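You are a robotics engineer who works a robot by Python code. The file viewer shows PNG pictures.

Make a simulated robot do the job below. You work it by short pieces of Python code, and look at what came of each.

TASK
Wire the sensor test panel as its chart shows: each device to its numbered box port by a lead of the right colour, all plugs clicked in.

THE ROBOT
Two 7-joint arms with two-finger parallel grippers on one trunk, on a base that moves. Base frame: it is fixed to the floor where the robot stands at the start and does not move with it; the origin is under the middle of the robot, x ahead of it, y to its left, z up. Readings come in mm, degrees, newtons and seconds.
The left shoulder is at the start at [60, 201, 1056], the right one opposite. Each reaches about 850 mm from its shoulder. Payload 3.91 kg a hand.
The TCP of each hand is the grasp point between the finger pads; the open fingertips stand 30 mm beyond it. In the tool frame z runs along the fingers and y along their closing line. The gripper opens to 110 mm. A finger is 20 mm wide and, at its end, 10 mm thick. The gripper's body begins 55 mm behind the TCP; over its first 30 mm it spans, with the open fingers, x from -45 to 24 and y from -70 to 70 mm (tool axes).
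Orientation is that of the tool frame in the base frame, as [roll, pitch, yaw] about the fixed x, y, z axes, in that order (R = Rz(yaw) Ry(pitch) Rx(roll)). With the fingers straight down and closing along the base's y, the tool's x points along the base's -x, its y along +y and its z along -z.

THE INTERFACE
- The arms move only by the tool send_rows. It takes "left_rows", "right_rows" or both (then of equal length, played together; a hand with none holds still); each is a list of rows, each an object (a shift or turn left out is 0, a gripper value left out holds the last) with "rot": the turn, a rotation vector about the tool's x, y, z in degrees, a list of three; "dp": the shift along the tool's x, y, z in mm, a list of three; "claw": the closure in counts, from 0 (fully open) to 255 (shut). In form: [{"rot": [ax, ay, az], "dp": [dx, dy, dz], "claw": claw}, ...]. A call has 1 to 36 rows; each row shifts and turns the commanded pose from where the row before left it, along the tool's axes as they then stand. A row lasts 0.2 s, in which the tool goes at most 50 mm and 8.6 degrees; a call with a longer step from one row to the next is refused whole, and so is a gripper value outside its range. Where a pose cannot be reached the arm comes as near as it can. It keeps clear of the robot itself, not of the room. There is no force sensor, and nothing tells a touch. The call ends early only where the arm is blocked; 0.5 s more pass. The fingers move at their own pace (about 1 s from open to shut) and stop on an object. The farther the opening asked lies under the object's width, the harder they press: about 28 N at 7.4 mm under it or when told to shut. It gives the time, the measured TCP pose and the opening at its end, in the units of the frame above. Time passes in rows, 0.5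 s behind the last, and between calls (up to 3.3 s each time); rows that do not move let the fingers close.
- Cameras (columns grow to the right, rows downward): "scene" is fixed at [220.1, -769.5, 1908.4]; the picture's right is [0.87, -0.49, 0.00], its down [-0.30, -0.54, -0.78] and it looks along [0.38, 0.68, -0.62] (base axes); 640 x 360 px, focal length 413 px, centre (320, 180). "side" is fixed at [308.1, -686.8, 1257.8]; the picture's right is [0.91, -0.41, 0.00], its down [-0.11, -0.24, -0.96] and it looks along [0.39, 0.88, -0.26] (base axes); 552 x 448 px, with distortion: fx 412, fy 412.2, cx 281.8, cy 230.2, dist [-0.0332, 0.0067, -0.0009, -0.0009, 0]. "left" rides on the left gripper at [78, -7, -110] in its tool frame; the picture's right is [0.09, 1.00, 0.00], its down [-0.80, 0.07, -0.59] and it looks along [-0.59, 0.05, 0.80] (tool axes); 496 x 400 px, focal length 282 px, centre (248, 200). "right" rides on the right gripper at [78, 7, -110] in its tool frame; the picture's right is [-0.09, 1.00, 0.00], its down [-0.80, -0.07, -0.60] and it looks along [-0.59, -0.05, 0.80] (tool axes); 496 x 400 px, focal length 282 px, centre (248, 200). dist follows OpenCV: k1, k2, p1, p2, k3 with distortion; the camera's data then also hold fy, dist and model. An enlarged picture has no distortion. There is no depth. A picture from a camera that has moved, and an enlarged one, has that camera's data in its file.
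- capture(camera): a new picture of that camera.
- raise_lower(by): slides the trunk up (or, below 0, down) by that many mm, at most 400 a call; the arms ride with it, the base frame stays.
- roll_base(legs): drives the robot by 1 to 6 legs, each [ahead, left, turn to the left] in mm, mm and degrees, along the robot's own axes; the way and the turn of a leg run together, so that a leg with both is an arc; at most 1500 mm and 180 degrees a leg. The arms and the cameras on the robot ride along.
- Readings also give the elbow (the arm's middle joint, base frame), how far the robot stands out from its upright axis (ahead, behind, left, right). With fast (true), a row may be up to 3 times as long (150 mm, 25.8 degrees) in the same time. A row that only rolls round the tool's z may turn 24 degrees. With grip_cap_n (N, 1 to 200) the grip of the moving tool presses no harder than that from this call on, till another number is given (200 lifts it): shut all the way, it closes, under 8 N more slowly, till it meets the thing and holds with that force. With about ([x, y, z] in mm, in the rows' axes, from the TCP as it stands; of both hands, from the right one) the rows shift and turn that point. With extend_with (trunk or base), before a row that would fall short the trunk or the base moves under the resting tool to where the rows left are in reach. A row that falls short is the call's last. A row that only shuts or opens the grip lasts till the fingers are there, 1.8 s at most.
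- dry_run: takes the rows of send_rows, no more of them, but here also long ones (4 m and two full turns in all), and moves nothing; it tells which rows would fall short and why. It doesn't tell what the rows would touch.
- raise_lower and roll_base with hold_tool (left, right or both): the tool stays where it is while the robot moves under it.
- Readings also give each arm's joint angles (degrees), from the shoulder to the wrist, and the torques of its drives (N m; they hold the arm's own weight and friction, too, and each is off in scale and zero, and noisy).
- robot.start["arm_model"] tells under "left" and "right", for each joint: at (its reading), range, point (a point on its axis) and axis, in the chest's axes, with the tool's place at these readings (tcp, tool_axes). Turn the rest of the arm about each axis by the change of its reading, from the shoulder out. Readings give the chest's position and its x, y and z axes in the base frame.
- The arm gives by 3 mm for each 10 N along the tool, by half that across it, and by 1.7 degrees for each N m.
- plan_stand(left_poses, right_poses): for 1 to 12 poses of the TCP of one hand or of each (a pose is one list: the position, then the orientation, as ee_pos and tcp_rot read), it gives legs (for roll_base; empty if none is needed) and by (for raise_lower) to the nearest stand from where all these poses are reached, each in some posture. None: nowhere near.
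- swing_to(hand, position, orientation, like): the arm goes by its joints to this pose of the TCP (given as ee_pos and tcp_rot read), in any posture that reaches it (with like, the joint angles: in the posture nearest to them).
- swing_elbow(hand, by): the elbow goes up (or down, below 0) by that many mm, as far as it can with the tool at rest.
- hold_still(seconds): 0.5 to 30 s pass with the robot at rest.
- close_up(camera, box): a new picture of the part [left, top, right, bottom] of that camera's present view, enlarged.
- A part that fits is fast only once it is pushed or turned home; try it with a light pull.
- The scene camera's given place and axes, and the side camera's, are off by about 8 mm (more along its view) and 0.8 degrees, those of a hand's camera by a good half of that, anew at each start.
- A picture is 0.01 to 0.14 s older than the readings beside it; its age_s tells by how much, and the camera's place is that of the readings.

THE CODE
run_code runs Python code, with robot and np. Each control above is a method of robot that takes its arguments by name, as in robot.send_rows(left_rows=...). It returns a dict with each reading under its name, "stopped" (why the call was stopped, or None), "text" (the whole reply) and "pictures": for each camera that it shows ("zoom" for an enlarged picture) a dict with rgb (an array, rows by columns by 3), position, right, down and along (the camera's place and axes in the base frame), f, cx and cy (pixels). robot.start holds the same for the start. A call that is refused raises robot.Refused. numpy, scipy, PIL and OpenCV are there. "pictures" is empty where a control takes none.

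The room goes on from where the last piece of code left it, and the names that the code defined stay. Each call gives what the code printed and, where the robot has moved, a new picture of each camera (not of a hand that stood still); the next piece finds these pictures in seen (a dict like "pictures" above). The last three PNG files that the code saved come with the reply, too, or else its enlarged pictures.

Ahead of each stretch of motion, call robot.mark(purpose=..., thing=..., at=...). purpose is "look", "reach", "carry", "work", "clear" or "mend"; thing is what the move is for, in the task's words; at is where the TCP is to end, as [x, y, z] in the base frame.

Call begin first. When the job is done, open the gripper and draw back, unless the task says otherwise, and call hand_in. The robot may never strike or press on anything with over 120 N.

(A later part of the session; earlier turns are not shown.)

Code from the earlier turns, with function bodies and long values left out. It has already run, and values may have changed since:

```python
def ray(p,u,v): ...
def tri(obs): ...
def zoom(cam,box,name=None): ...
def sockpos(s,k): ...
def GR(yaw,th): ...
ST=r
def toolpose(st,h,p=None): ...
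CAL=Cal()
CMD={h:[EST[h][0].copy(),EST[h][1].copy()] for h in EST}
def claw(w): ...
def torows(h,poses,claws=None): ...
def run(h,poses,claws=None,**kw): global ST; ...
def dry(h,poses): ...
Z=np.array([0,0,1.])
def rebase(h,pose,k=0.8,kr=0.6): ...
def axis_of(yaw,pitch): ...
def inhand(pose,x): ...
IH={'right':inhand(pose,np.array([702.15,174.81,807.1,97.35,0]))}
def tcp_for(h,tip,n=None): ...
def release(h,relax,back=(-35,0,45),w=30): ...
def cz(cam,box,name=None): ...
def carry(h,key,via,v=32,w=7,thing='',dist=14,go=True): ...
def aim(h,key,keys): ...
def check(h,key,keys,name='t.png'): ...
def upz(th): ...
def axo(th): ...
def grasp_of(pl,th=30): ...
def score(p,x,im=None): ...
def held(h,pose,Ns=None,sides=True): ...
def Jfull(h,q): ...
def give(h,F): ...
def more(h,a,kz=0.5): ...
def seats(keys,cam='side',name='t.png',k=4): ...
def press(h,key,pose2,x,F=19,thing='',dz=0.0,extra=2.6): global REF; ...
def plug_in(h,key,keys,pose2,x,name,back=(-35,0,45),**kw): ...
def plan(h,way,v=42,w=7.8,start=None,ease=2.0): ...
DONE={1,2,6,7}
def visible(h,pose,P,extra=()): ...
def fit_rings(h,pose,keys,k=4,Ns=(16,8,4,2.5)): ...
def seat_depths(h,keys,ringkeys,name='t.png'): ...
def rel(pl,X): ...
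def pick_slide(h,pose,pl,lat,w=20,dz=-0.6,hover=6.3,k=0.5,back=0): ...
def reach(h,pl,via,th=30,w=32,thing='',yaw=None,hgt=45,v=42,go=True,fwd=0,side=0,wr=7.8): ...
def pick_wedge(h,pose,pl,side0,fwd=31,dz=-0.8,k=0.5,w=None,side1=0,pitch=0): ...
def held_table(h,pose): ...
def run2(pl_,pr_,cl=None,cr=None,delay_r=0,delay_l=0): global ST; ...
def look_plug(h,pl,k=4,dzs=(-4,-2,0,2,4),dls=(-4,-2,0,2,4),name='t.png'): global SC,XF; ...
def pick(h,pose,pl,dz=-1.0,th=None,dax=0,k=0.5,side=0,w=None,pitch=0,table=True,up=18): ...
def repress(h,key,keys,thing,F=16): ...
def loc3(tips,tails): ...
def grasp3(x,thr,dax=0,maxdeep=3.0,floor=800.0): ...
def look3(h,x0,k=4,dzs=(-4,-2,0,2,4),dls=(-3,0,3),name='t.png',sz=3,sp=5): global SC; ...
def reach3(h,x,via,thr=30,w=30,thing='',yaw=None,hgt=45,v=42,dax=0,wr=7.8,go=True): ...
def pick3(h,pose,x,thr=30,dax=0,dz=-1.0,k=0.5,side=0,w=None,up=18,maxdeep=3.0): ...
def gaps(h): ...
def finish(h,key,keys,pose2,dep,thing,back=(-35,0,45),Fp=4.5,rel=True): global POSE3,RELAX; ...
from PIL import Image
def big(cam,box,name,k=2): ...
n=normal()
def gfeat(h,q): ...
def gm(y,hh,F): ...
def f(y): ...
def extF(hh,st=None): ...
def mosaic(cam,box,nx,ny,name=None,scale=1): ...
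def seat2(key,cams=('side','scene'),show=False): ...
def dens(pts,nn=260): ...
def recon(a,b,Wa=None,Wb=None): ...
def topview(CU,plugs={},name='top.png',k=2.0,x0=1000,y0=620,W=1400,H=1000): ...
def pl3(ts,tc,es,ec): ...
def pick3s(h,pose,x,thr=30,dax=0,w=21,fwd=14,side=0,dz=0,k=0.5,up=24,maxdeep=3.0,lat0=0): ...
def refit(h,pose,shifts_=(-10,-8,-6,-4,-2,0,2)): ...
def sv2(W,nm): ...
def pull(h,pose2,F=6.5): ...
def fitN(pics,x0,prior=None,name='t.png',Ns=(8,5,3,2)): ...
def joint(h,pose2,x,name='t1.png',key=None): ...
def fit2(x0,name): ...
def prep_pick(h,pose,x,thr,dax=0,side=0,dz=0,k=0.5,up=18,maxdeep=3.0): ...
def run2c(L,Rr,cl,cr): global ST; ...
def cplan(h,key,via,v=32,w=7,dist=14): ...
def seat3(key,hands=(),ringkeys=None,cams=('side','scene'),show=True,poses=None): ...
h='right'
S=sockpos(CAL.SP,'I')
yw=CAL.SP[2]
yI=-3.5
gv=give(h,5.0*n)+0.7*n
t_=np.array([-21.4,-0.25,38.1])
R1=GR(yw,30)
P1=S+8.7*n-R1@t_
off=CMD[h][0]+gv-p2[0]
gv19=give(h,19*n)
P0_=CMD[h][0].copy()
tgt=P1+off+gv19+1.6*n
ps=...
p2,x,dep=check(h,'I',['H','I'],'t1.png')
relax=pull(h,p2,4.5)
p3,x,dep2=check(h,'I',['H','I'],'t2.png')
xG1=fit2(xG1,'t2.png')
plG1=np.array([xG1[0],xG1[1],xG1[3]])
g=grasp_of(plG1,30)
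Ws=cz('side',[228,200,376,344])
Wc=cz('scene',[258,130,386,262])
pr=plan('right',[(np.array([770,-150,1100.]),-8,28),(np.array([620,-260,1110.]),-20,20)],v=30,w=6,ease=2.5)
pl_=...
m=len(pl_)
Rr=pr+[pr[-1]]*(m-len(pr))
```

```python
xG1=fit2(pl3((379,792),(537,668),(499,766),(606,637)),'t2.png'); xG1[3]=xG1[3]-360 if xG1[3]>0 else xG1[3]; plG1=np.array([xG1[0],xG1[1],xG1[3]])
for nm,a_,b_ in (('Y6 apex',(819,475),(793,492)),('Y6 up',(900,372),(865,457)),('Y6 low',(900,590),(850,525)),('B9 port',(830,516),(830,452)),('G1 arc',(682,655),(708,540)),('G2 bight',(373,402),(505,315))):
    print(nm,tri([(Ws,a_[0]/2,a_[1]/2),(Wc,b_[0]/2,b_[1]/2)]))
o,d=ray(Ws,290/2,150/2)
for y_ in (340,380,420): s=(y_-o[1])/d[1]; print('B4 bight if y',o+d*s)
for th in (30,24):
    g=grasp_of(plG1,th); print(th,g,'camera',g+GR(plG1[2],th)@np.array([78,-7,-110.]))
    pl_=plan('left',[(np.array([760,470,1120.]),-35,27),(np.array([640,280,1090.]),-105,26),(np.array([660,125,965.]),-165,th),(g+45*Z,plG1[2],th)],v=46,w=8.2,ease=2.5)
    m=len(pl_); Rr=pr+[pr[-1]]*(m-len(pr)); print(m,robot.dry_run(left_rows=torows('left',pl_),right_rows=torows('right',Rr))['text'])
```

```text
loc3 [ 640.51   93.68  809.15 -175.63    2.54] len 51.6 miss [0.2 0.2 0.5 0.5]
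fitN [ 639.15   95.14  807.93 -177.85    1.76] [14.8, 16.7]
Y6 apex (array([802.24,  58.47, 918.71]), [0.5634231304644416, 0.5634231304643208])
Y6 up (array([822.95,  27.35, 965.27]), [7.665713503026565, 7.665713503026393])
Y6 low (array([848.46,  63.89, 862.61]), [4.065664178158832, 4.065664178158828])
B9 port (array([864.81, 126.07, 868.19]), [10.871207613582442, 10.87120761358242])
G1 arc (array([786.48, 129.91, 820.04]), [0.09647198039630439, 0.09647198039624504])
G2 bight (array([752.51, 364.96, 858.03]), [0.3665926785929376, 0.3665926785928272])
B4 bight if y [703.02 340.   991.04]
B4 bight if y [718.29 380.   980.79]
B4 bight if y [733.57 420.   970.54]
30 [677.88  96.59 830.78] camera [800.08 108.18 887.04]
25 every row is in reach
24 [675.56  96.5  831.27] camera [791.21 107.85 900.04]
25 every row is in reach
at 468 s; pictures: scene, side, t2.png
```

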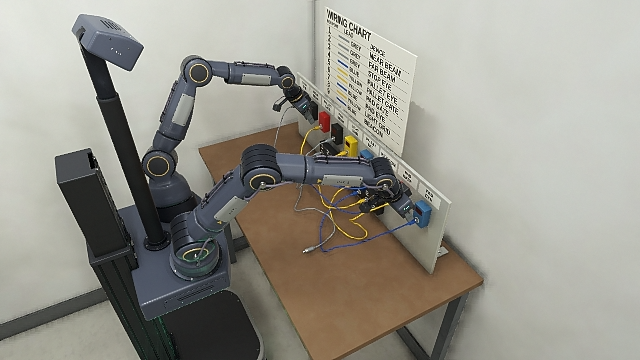

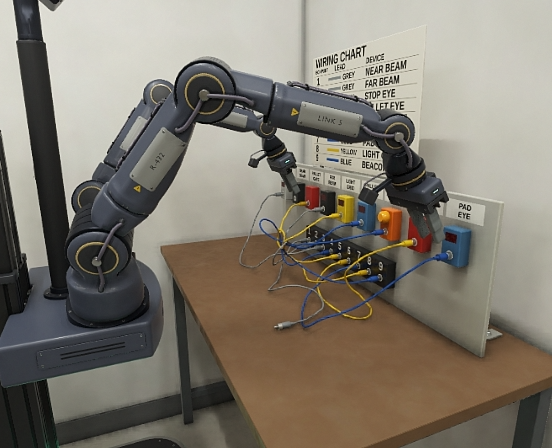

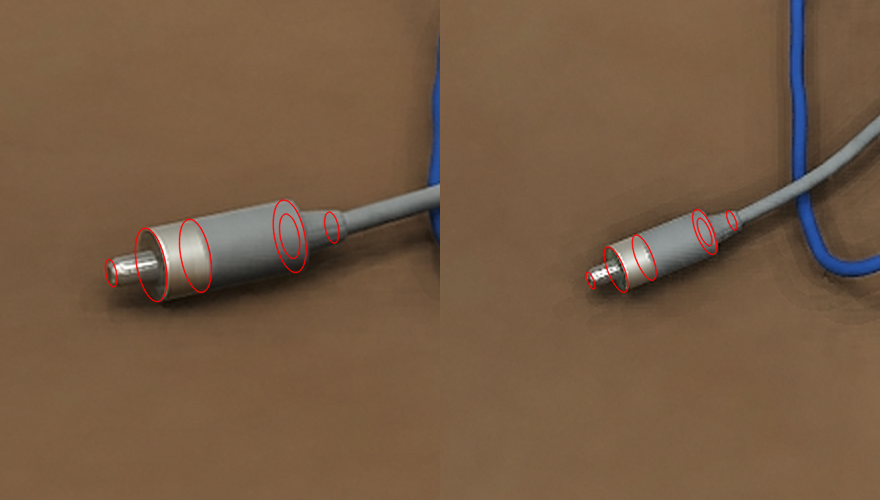

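```python
th=27; g=grasp_of(plG1,th)
pl_=plan('left',[(np.array([760,470,1120.]),-35,27),(np.array([640,280,1090.]),-105,26),(np.array([660,125,965.]),-165,th),(g+45*Z,plG1[2],th)],v=46,w=8.2,ease=2.5)
m=len(pl_); Rr=pr+[pr[-1]]*(m-len(pr))
robot.mark(purpose='reach',thing='grey lead of port 1, free plug',at=[float(a) for a in g])
if run2c(pl_,Rr,[claw(30)]*m,[None,None,None]+[0]*(m-3)):
    h='left'; pose,pl2=look_plug(h,plG1)
```

```text
25 every row is in reach
left t 474.0 cmd [676.75  96.55 876.07] [-177.85   27.  ] meas-cmd [1.78 0.01 0.87] [-0.01  0.08  0.31] gap 30.7 
   q [-32.0, 88.2, 26.3, 33.1, -21.7, 93.9, -126.9] tq [-5.45, -20.42, 2.79, -4.21, 0.43, 0.28, 0.03] chest z 1055.2
right t 474.0 cmd [ 620. -260. 1110.] [-20.  20.] meas-cmd [ 1.55  2.03 -2.92] [ 0.01 -0.03  0.22] gap 109.5 
   q [20.6, 6.0, -24.5, 82.6, -2.7, 59.6, -27.1] tq [-2.34, -9.42, 1.42, -6.39, 0.11, -0.33, 0.01] chest z 1055.2
plug [ 640.71   96.81  806.03 -180.13   -3.37] 0.31 score 16.3 was [ 639.15   95.14 -177.85]
at 474 s; pictures: scene, right, left, side, t.png
```

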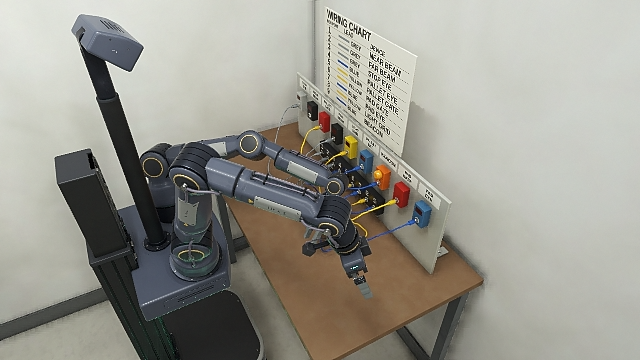

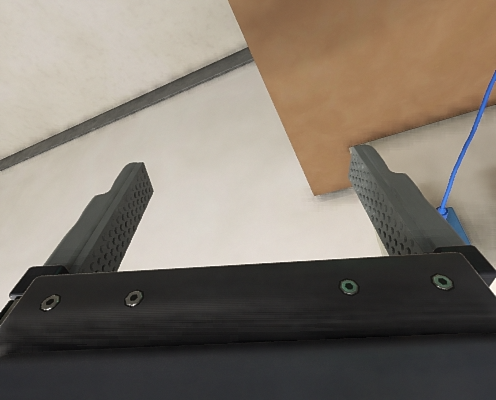

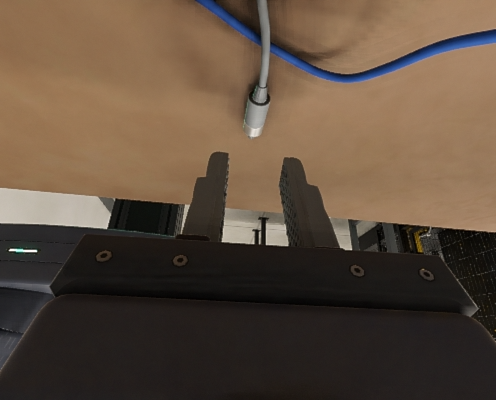

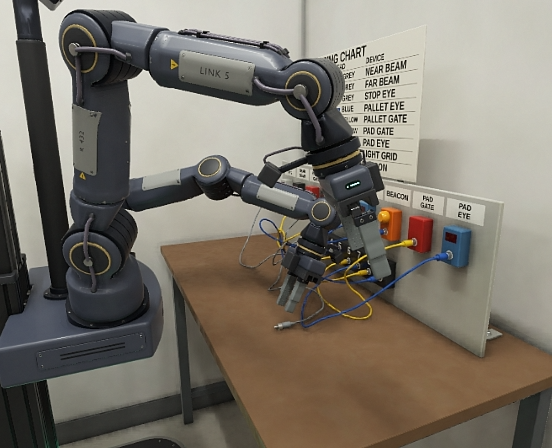

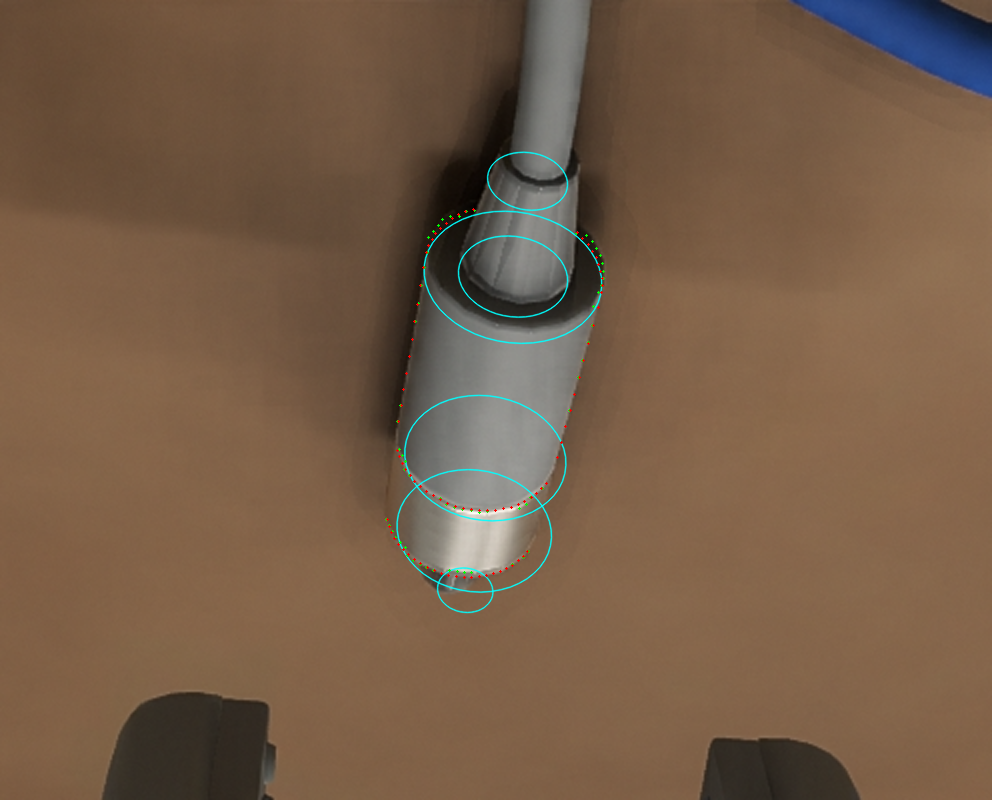

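```python
pose,x=look3(h,np.array([640.7,96.8,806.3,-180.1,-3.]),sz=0.8,sp=2); x[3]=x[3]-360 if x[3]>0 else x[3]
P,R,t,deep=grasp3(x,29); print(P,deep,ST['left_elbow'])
IHs=IH[h]; IH[h]=(t,R.T@axis_of(x[3],x[4])); PB,ywB,tlB=tcp_for(h,sockpos(CAL.SP,'B')+14*n); IH[h]=IHs
VIA=[((640,110,865),-165,27),((580,190,885),-115,27),((565,360,905),-85,27),((600,530,950),-55,28),((715,625,1030),-25,29),((825,628,1045),-6,29)]
pp=plan(h,[(P,x[3],29+x[4])]+[(np.array(p,float),y,t_) for p,y,t_ in VIA]+[(PB,ywB,tlB)]); print(len(pp),dry(h,pp))
ok=pick3(h,pose,x,29,0,dz=-0.3,w=26); print(ok,extF(h)[0]); gaps(h)
```

```text
plug [ 640.82   96.84  806.15 -180.15   -3.3 ] 0.31 score 16.2 was [ 640.7   96.8  806.3 -180.1   -3. ]
[677.82  96.74 831.21] 0.8999999999999981 [583.5, 343.7, 1126.8]
30 every row is in reach
left t 476.1 cmd [677.82  96.74 830.91] [-180.15   25.7 ] meas-cmd [ 0.67 -2.13  0.72] [-0.08  0.25  0.1 ] gap 12.9 
   q [-31.8, 92.4, 25.1, 32.5, -23.4, 90.2, -130.1] tq [-5.64, -20.25, 2.72, -4.27, 0.41, 0.34, 0.01] chest z 1055.2
held [640.64  95.13 806.29 180.36  -0.26] 0.54 (array([-23.36,   0.44,  39.2 ]), array([-0.9 ,  0.01,  0.44])) planned (array([-22.48,  -0.  ,  38.63]), array([-0.87, -0.  ,  0.48])) deep 0.9
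True [-0.22 -0.02 -0.33]
front corner gap 7.3 gap at lamp height 17.7
at 476 s; pictures: scene, left, side, t.png, held.png
```

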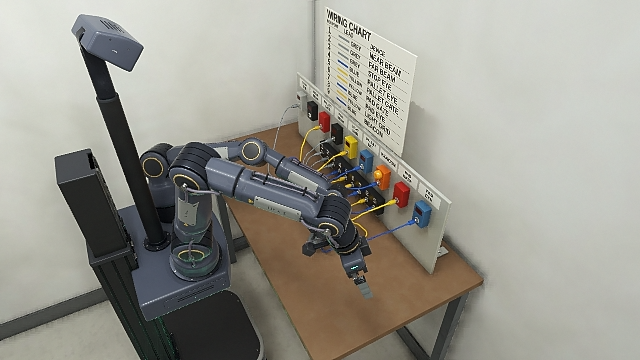

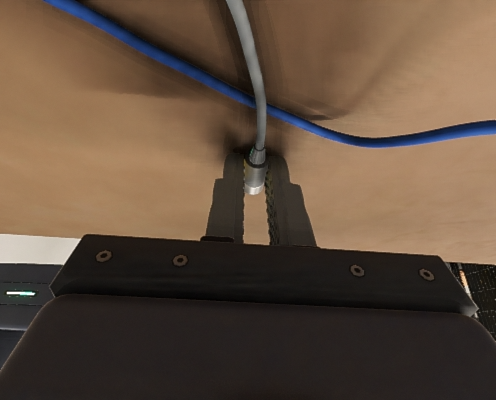

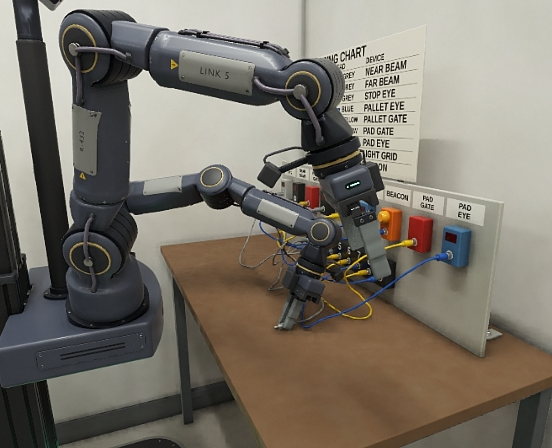

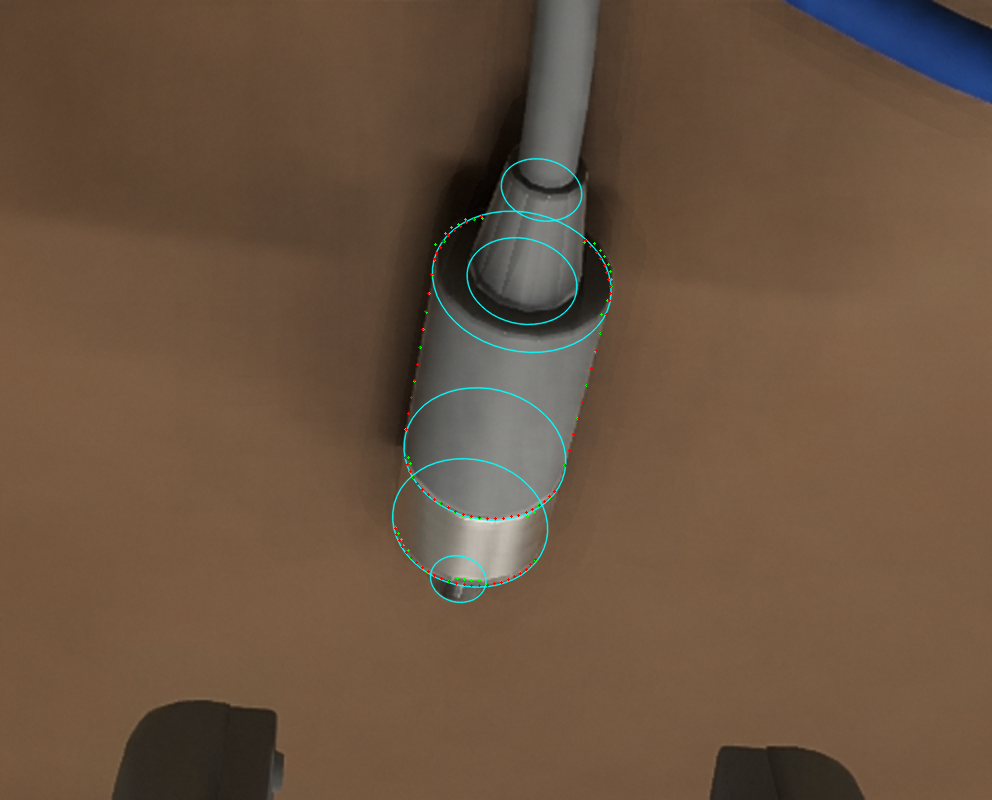

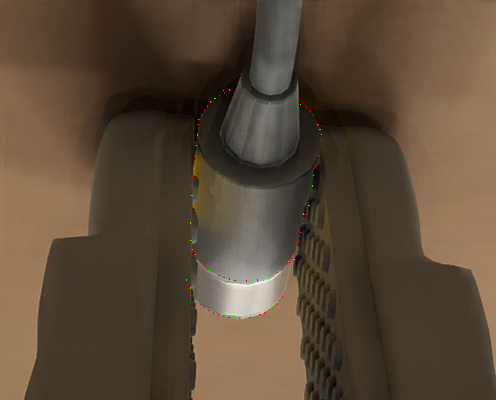

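```python
ps=plan(h,[(np.array(p,float),y,t_) for p,y,t_ in [((640,110,862),-165,26),((580,190,880),-115,26),((565,360,895),-85,26),((600,560,945),-52,26)]],v=36,w=7.8,ease=2); print(len(ps),dry(h,ps))
robot.mark(purpose='carry',thing='grey lead of port 1 to NEAR BEAM',at=[895.,624.,1022.])
run(h,ps); print(extF(h)[0],ST['left_elbow'])
Ws=cz('side',[190,190,376,344]); sv2(Ws,'z1.png')
```

```text
22 every row is in reach
left t 481.5 cmd [600. 560. 945.] [-52.  26.] meas-cmd [-2.    0.12 -1.91] [-0.01  0.14 -0.11] gap 12.9 
   q [32.2, 7.9, 12.7, 128.2, 8.9, 30.2, -81.9] tq [-2.24, -7.96, 2.22, -3.94, 0.23, -0.13, 0.02] chest z 1054.9
[ 0.65 -0.14 -1.25] [334.5, 645.0, 1361.2]
at 482 s; pictures: scene, left, side, z1.png
```

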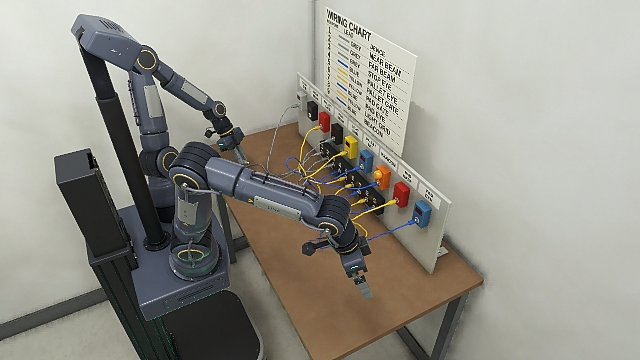

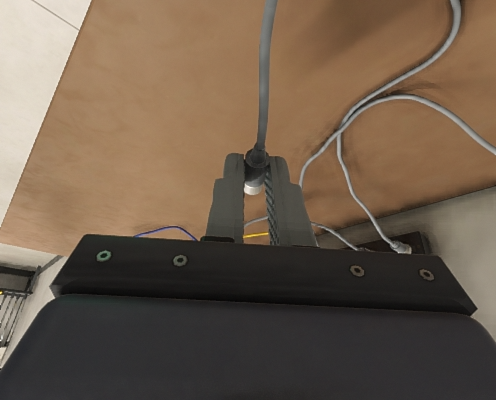

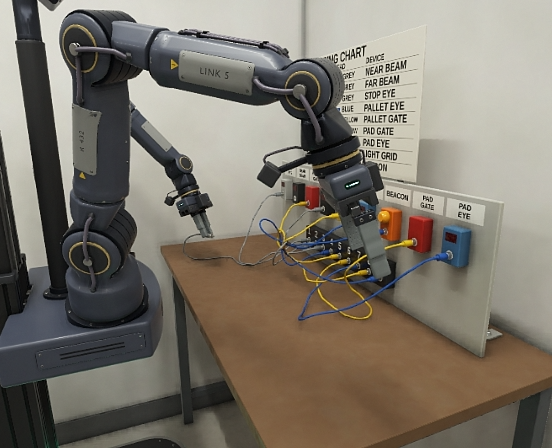

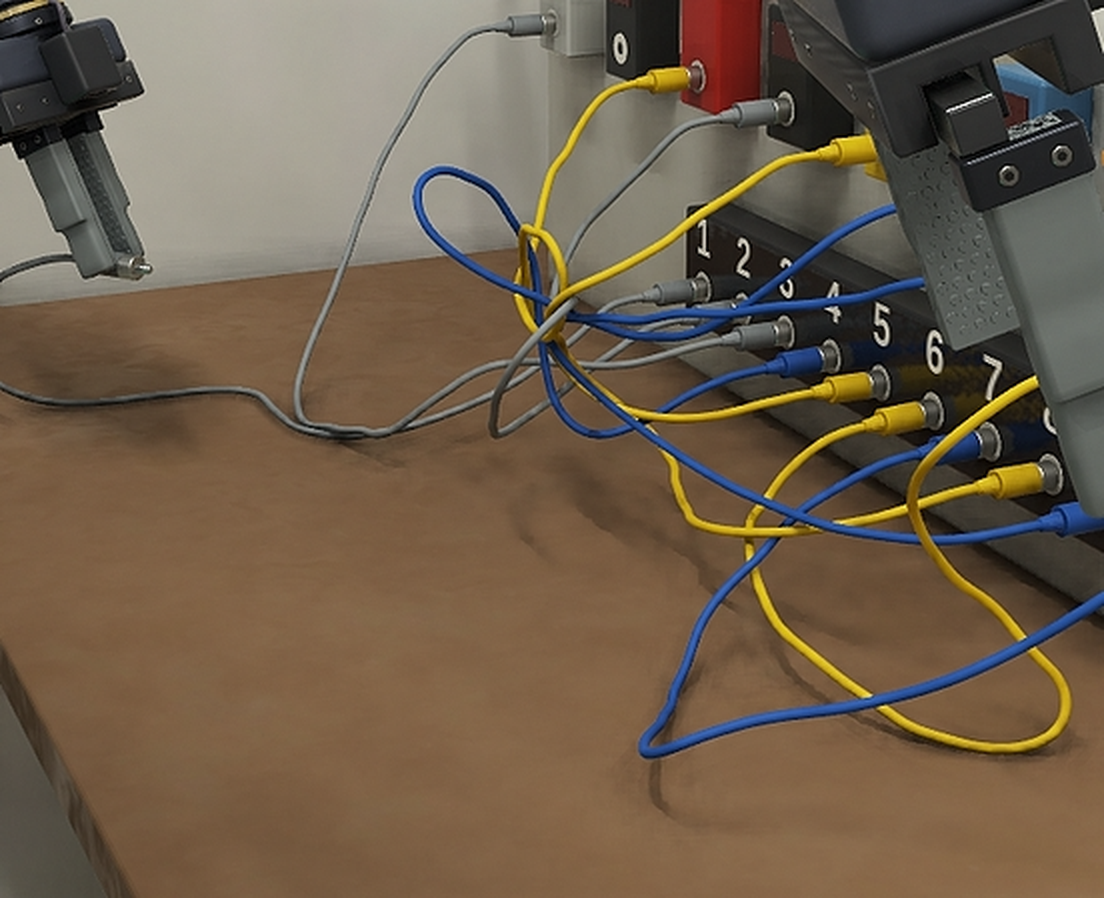

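```python
ps=carry(h,'B',[((705,618,1030),-26,26),((820,627,1045),-7,26)],v=32,w=7,thing='grey lead of port 1 to NEAR BEAM'); print(extF(h)[0])
pose2,x=aim(h,'B',['A','B','C']); x1=joint(h,pose2,x,key='B')
```

```text
14 every row is in reach
left t 485.3 cmd [ 894.87  624.23 1025.19] [-1.   26.19] meas-cmd [ 0.27 -0.51  1.6 ] [ 0.26 -0.02 -0.19] gap 12.8 
   q [4.8, 37.9, -2.7, 67.2, -17.5, 47.1, -3.9] tq [-5.22, -15.47, 2.44, -6.82, 0.13, -0.49, -0.03] chest z 1056.0
[ 0.3  -0.29 -0.02]
rings: d [-0.03  0.    0.04 -1.32 -1.9   0.48] med res px 0.2 n {'A': 22, 'B': 7, 'C': 24}
tip depth -14.97 lat [-0.02 -1.68  1.47] yaw,pitch [-1.66  0.32] rms 0.43 
  inhand [-23.65  -0.05  39.52] was [-23.36   0.44  39.2 ] pose-cmd [-1.39 -1.18  1.3 ]
[(-4.5, 32), (-4.0, 30), (-3.5, 28), (-3.0, 25), (-2.5, 19), (-2.0, 21), (-1.5, 27), (-1.0, 43), (-0.5, 60), (0.0, 66), (0.5, 57), (1.0, 41), (1.5, 31), (2.0, 31), (2.5, 33), (3.0, 33), (3.5, 34), (4.0, 30), (4.5, 25)]
joint -14.96 [-0.02 -1.69  1.47] [-1.67  0.34] [-23.66  -0.06  39.52]
at 485 s; pictures: scene, left, side, t.png, t1.png
```

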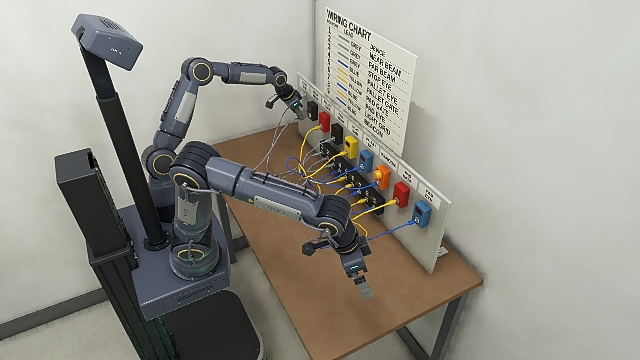

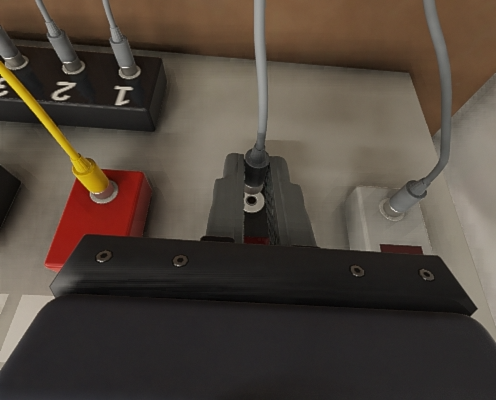

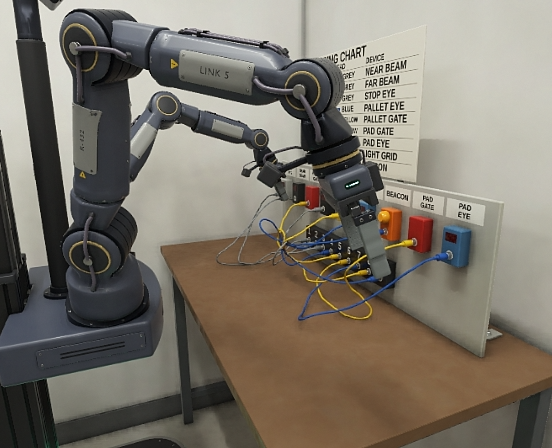

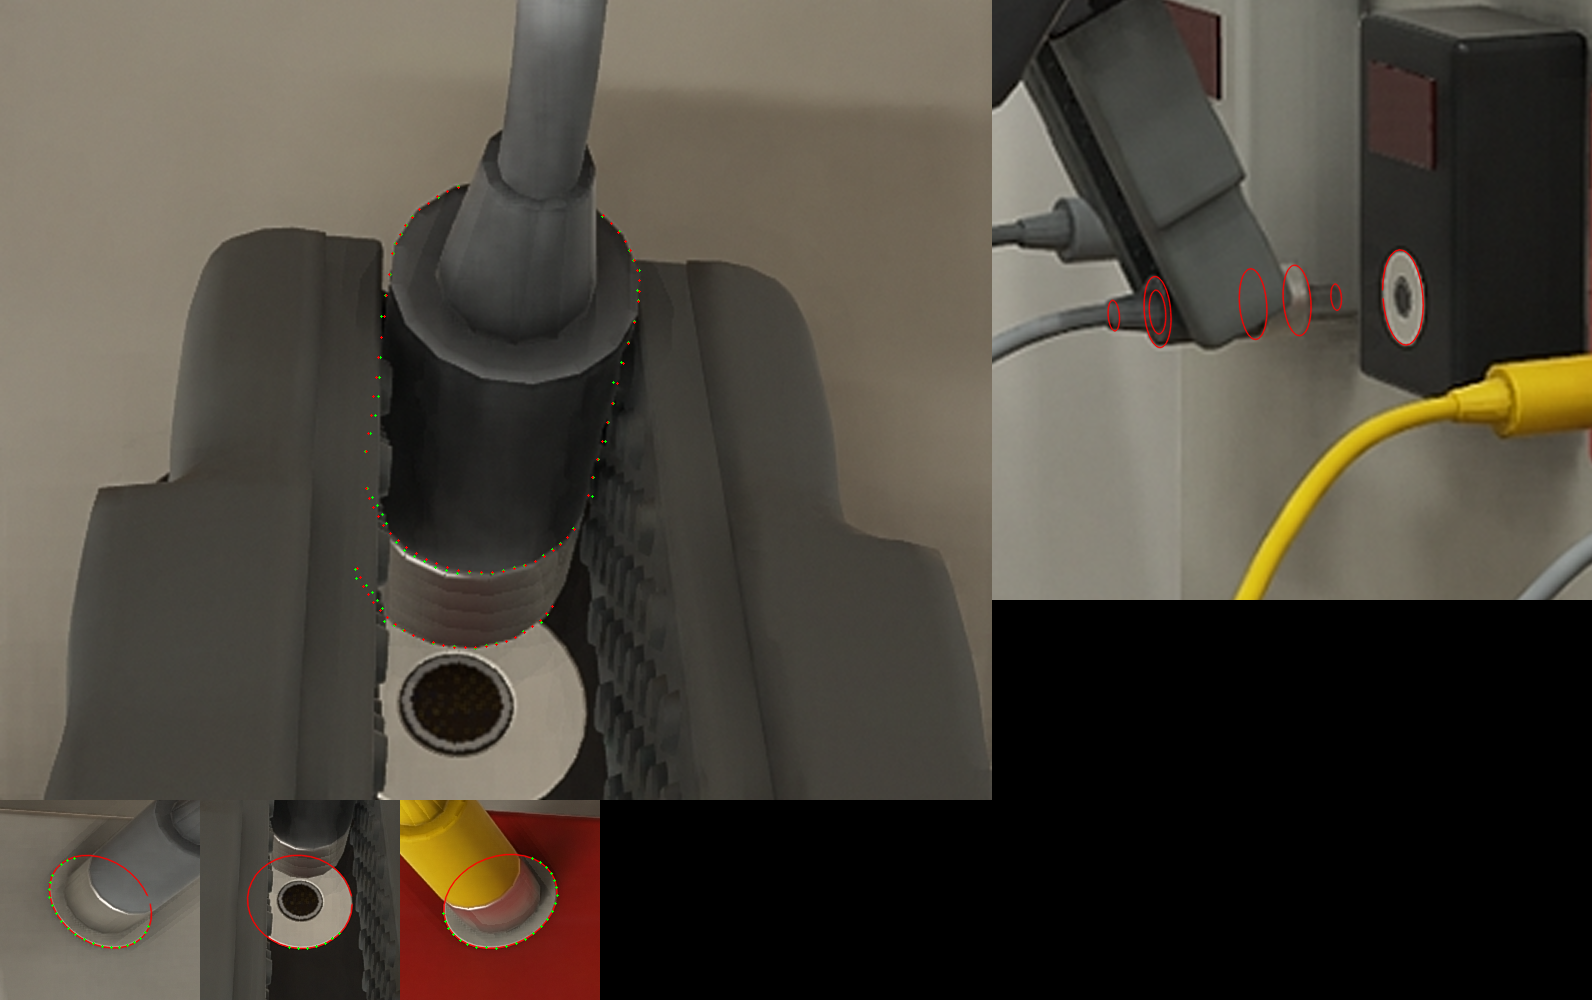

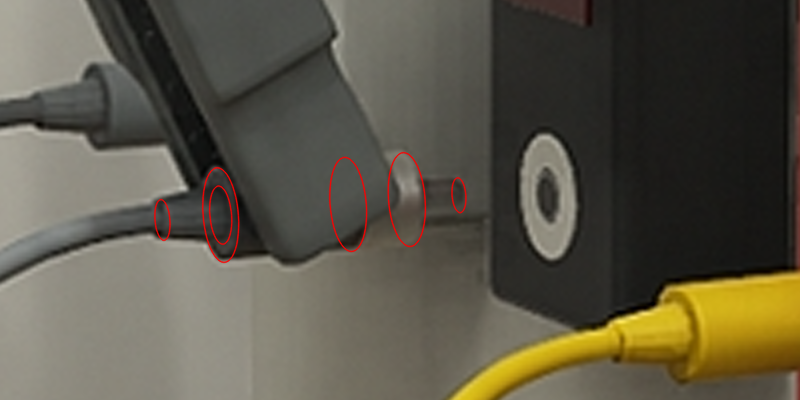

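```python
ok,pose2,dep=plug_in(h,'B',['A','B','C'],pose2,x1,'grey plug in NEAR BEAM',extra=2.2); print(ok,dep)
if ok: DONE.add('B')
```

```text
give [ 7.23 -0.35  4.54]
left t 487.7 cmd [ 926.59  624.1  1029.78] [-1.   26.19] meas-cmd [-7.07  1.16 -3.83] [-0.15  1.49  0.2 ] gap 12.8 
   q [5.1, 43.9, -2.2, 56.7, -16.6, 53.1, -4.8] tq [-8.49, -19.5, 3.15, -12.83, -0.06, -4.61, 0.05] chest z 1056.1
rings: d [ 0.05  0.01  0.02 -1.21 -1.33  0.11] med res px 0.22 n {'A': 21, 'B': 6, 'C': 24}
depth if centred 8.51 | raw 8.02 lat [0.   0.07 0.3 ] yaw,pitch [-1.05 -2.42] rms 0.46 
  inhand [-22.51  -0.11  38.4 ] was [-23.66  -0.06  39.52] pose-cmd [-7.92  0.33 -4.24] force (array([17.07,  2.1 ,  4.57]), 19.9)
left t 488.7 cmd [ 915.49  624.6  1023.82] [-1.   26.19] meas-cmd [2.71 0.48 0.09] [ 0.07 -0.72  0.1 ] gap 12.8 
   q [5.2, 41.9, -2.3, 60.9, -16.9, 48.6, -4.5] tq [-4.6, -15.25, 0.61, -3.94, -0.15, 1.13, 0.04] chest z 1055.7
pull force [-6.34  0.78 -2.71]
rings: d [-0.04  0.    0.07 -1.07 -1.33  0.49] med res px 0.23 n {'A': 21, 'B': 6, 'C': 23}
depth if centred 8.63 | raw 8.57 lat [0.   0.11 0.03] yaw,pitch [-1.12  0.43] rms 0.38 
  inhand [-23.02  -0.06  38.75] was [-23.66  -0.06  39.52] pose-cmd [ 2.17 -0.17  0.42] force (array([-7.21,  1.06, -1.69]), -8.3)
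left t 490.4 cmd [ 882.61  624.53 1069.65] [-1.   26.19] meas-cmd [-0.34  2.68  0.4 ] [-0.05 -0.16  0.21] gap 29.9 
   q [3.8, 33.7, -2.5, 66.2, -16.9, 52.2, -4.1] tq [-5.22, -14.43, 2.46, -6.97, 0.17, -0.39, -0.01] chest z 1057.5
rings: d [-0.05  0.    0.05 -1.39 -1.66  0.53] med res px 0.24 n {'A': 20, 'B': 26, 'C': 24}
socket B depth 8.36 yaw,pitch [-1.09 -0.15] rms 0.37
True 8.50723927995778
at 490 s; pictures: scene, left, side, t1.png, t2.png, t3.png
```

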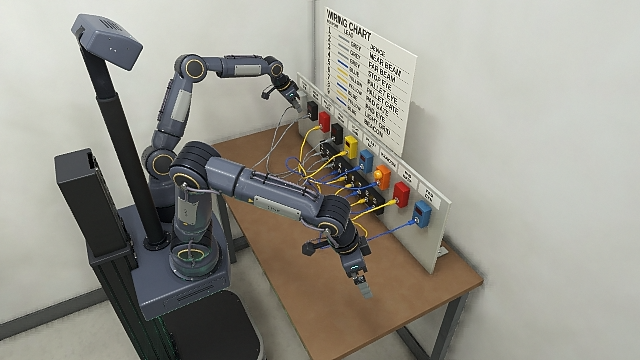

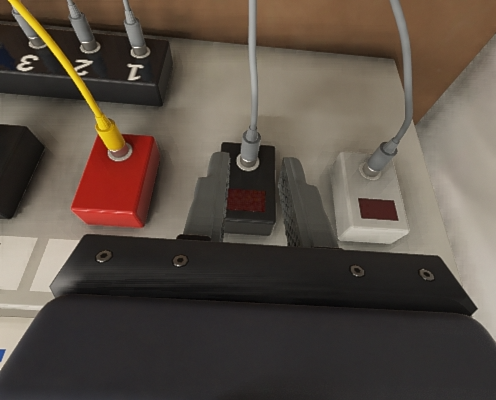

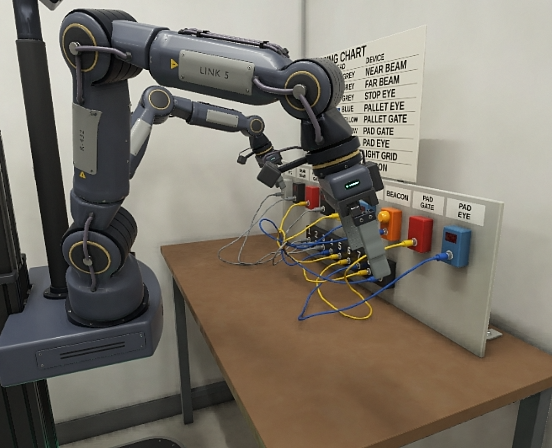

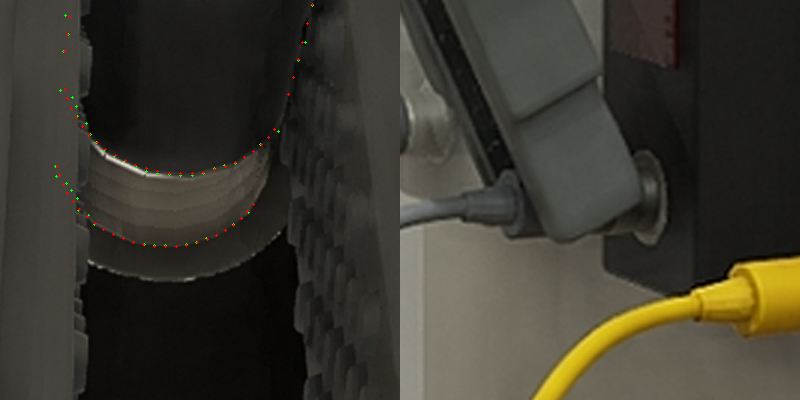

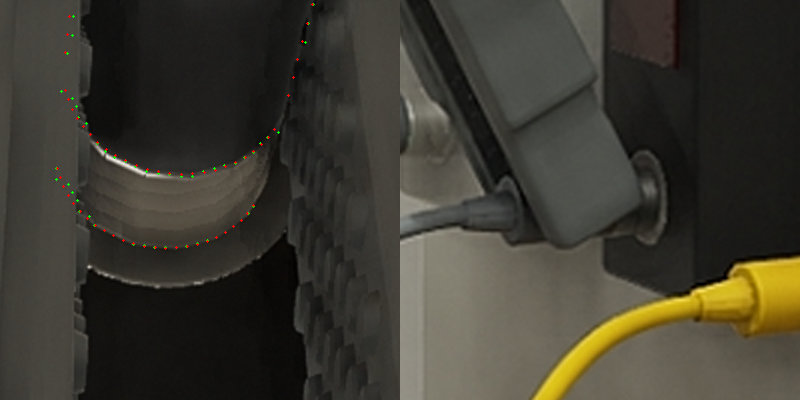

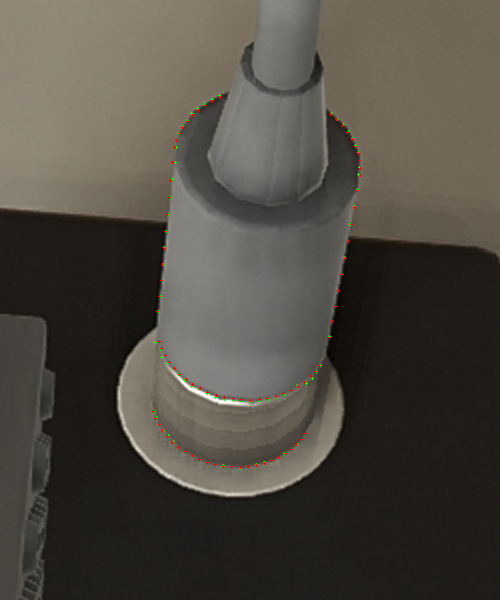

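```python
pL=fit_rings('left',toolpose(ST,'left',zoom('left',[0,0,496,400])),['A','B','C',1,2])[0]
Image.fromarray(np.vstack([seat3(k,('left',),poses={'left':pL}) for k in (1,2,3)])).save('t1.png')
Image.fromarray(np.vstack([seat3(k,('left',),poses={'left':pL}) for k in ('B','C')])).save('t2.png')
print(seat_depths('left',['A',1],['A','B','C',1,2],'t3.png'))
```

```text
rings: d [-0.07 -0.02  0.04 -1.47 -1.6   0.53] med res px 0.22 n {'A': 21, 'B': 23, 'C': 24, 1: 24, 2: 23}
1 depth 9.56 yaw -0.8 pitch -2.4 offset [-0.6  -1.73] score 52.3
2 depth 9.25 yaw -1.9 pitch -2.1 offset [-0.77 -1.39] score 51.7
3 depth 9.37 yaw -3.2 pitch -3.2 offset [-1.36 -1.53] score 53.1
B depth 10.39 yaw -1.1 pitch -1.0 offset [ 0.31 -1.44] score 52.0
C depth 9.12 yaw 1.2 pitch 0.5 offset [-0.24 -0.18] score 58.3
rings: d [-0.08 -0.02  0.04 -1.44 -1.6   0.52] med res px 0.23 n {'A': 20, 'B': 23, 'C': 24, 1: 24, 2: 23}
socket A depth 8.46 yaw,pitch [ 0.2  -1.45] rms 0.4
socket 1 depth 8.19 yaw,pitch [-1.   -2.64] rms 0.42
{'A': 8.46, 1: 8.19}
at 490 s; pictures: t1.png, t2.png, t3.png
```

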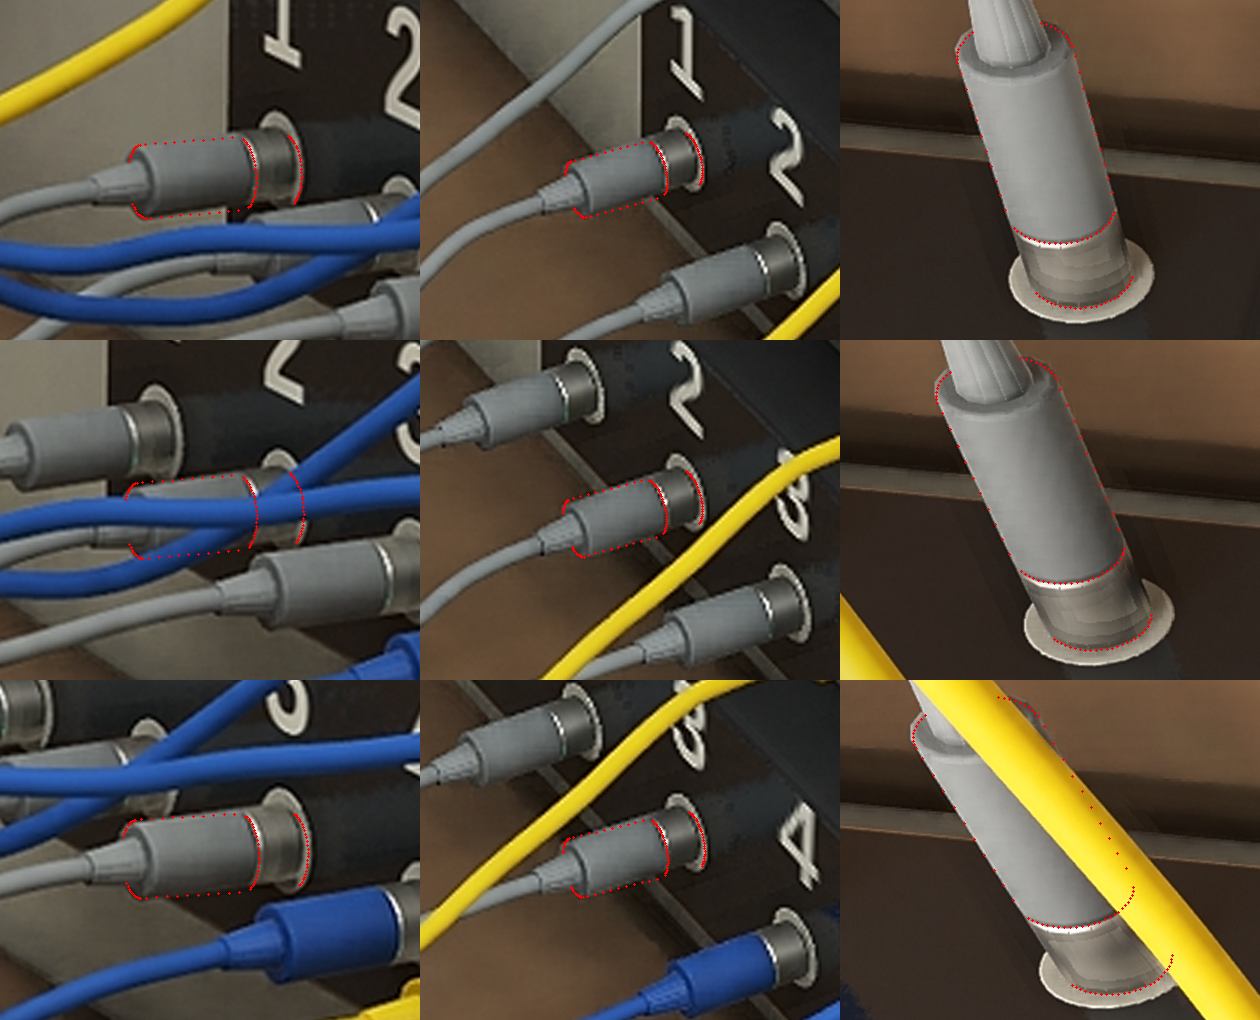

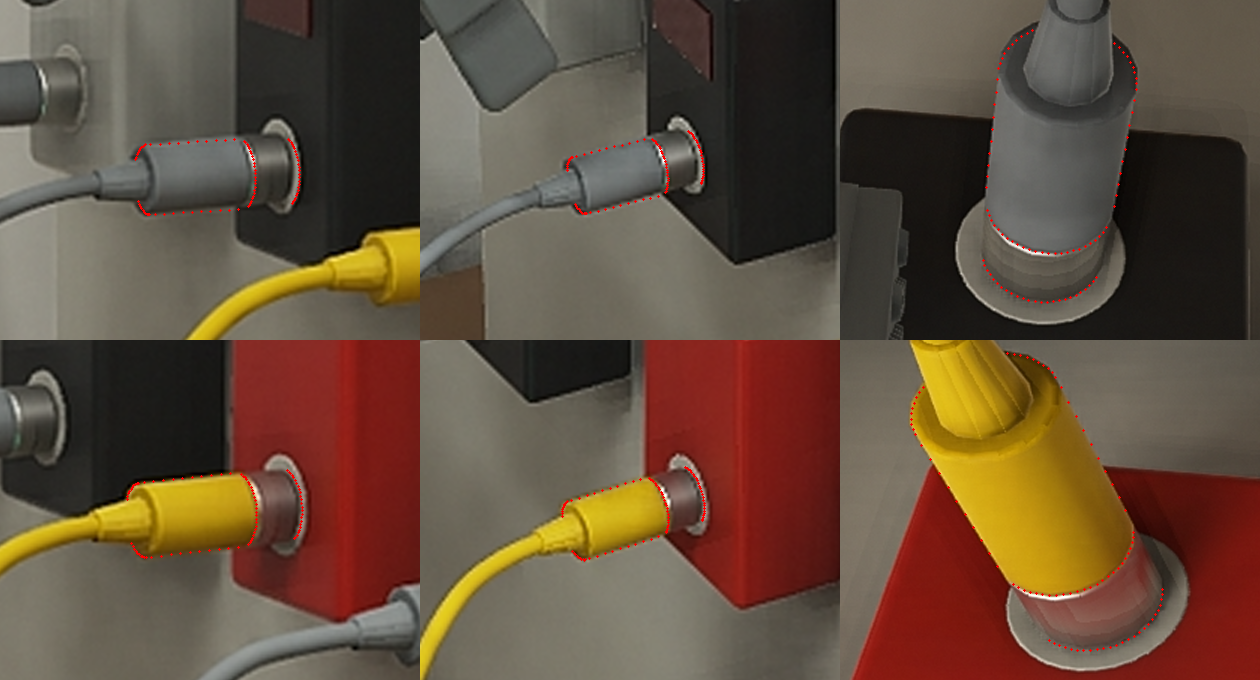

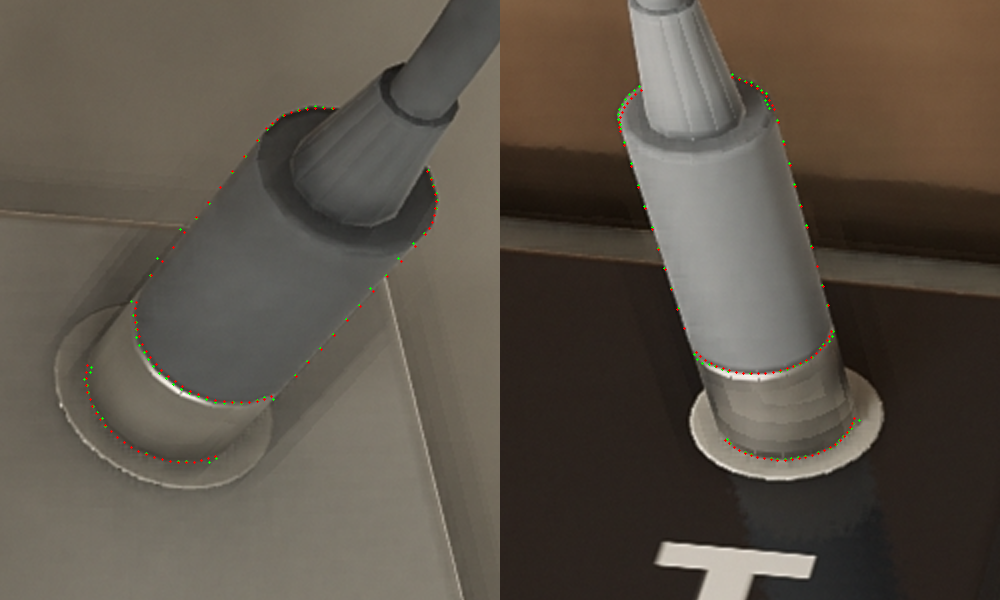

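```python
h='left'; rebase(h,toolpose(ST,h),0.3,0.5)
ps=plan(h,[(np.array([790,570,1120.]),-1,30),(np.array([660,370,1140.]),-1,34)],v=34,w=6,ease=2.5); print(len(ps),dry(h,ps))
robot.mark(purpose='clear',thing='the wired panel',at=[660.,370.,1140.])
run(h,ps,[None,None,None]+[0]*(len(ps)-3))
big('left',[0,0,496,400],'z1.png',3)
```

```text
14 every row is in reach
left t 493.6 cmd [ 660.  370. 1140.] [-1. 34.] meas-cmd [ 1.03 -0.62 -1.22] [-0.07  0.28  0.03] gap 109.9 
   q [-33.1, 8.7, 8.4, 108.6, -45.5, 55.7, 58.2] tq [-2.29, -5.45, 2.15, -7.03, -0.37, -0.27, -0.01] chest z 1056.8
at 494 s; pictures: scene, left, side, z1.png
```

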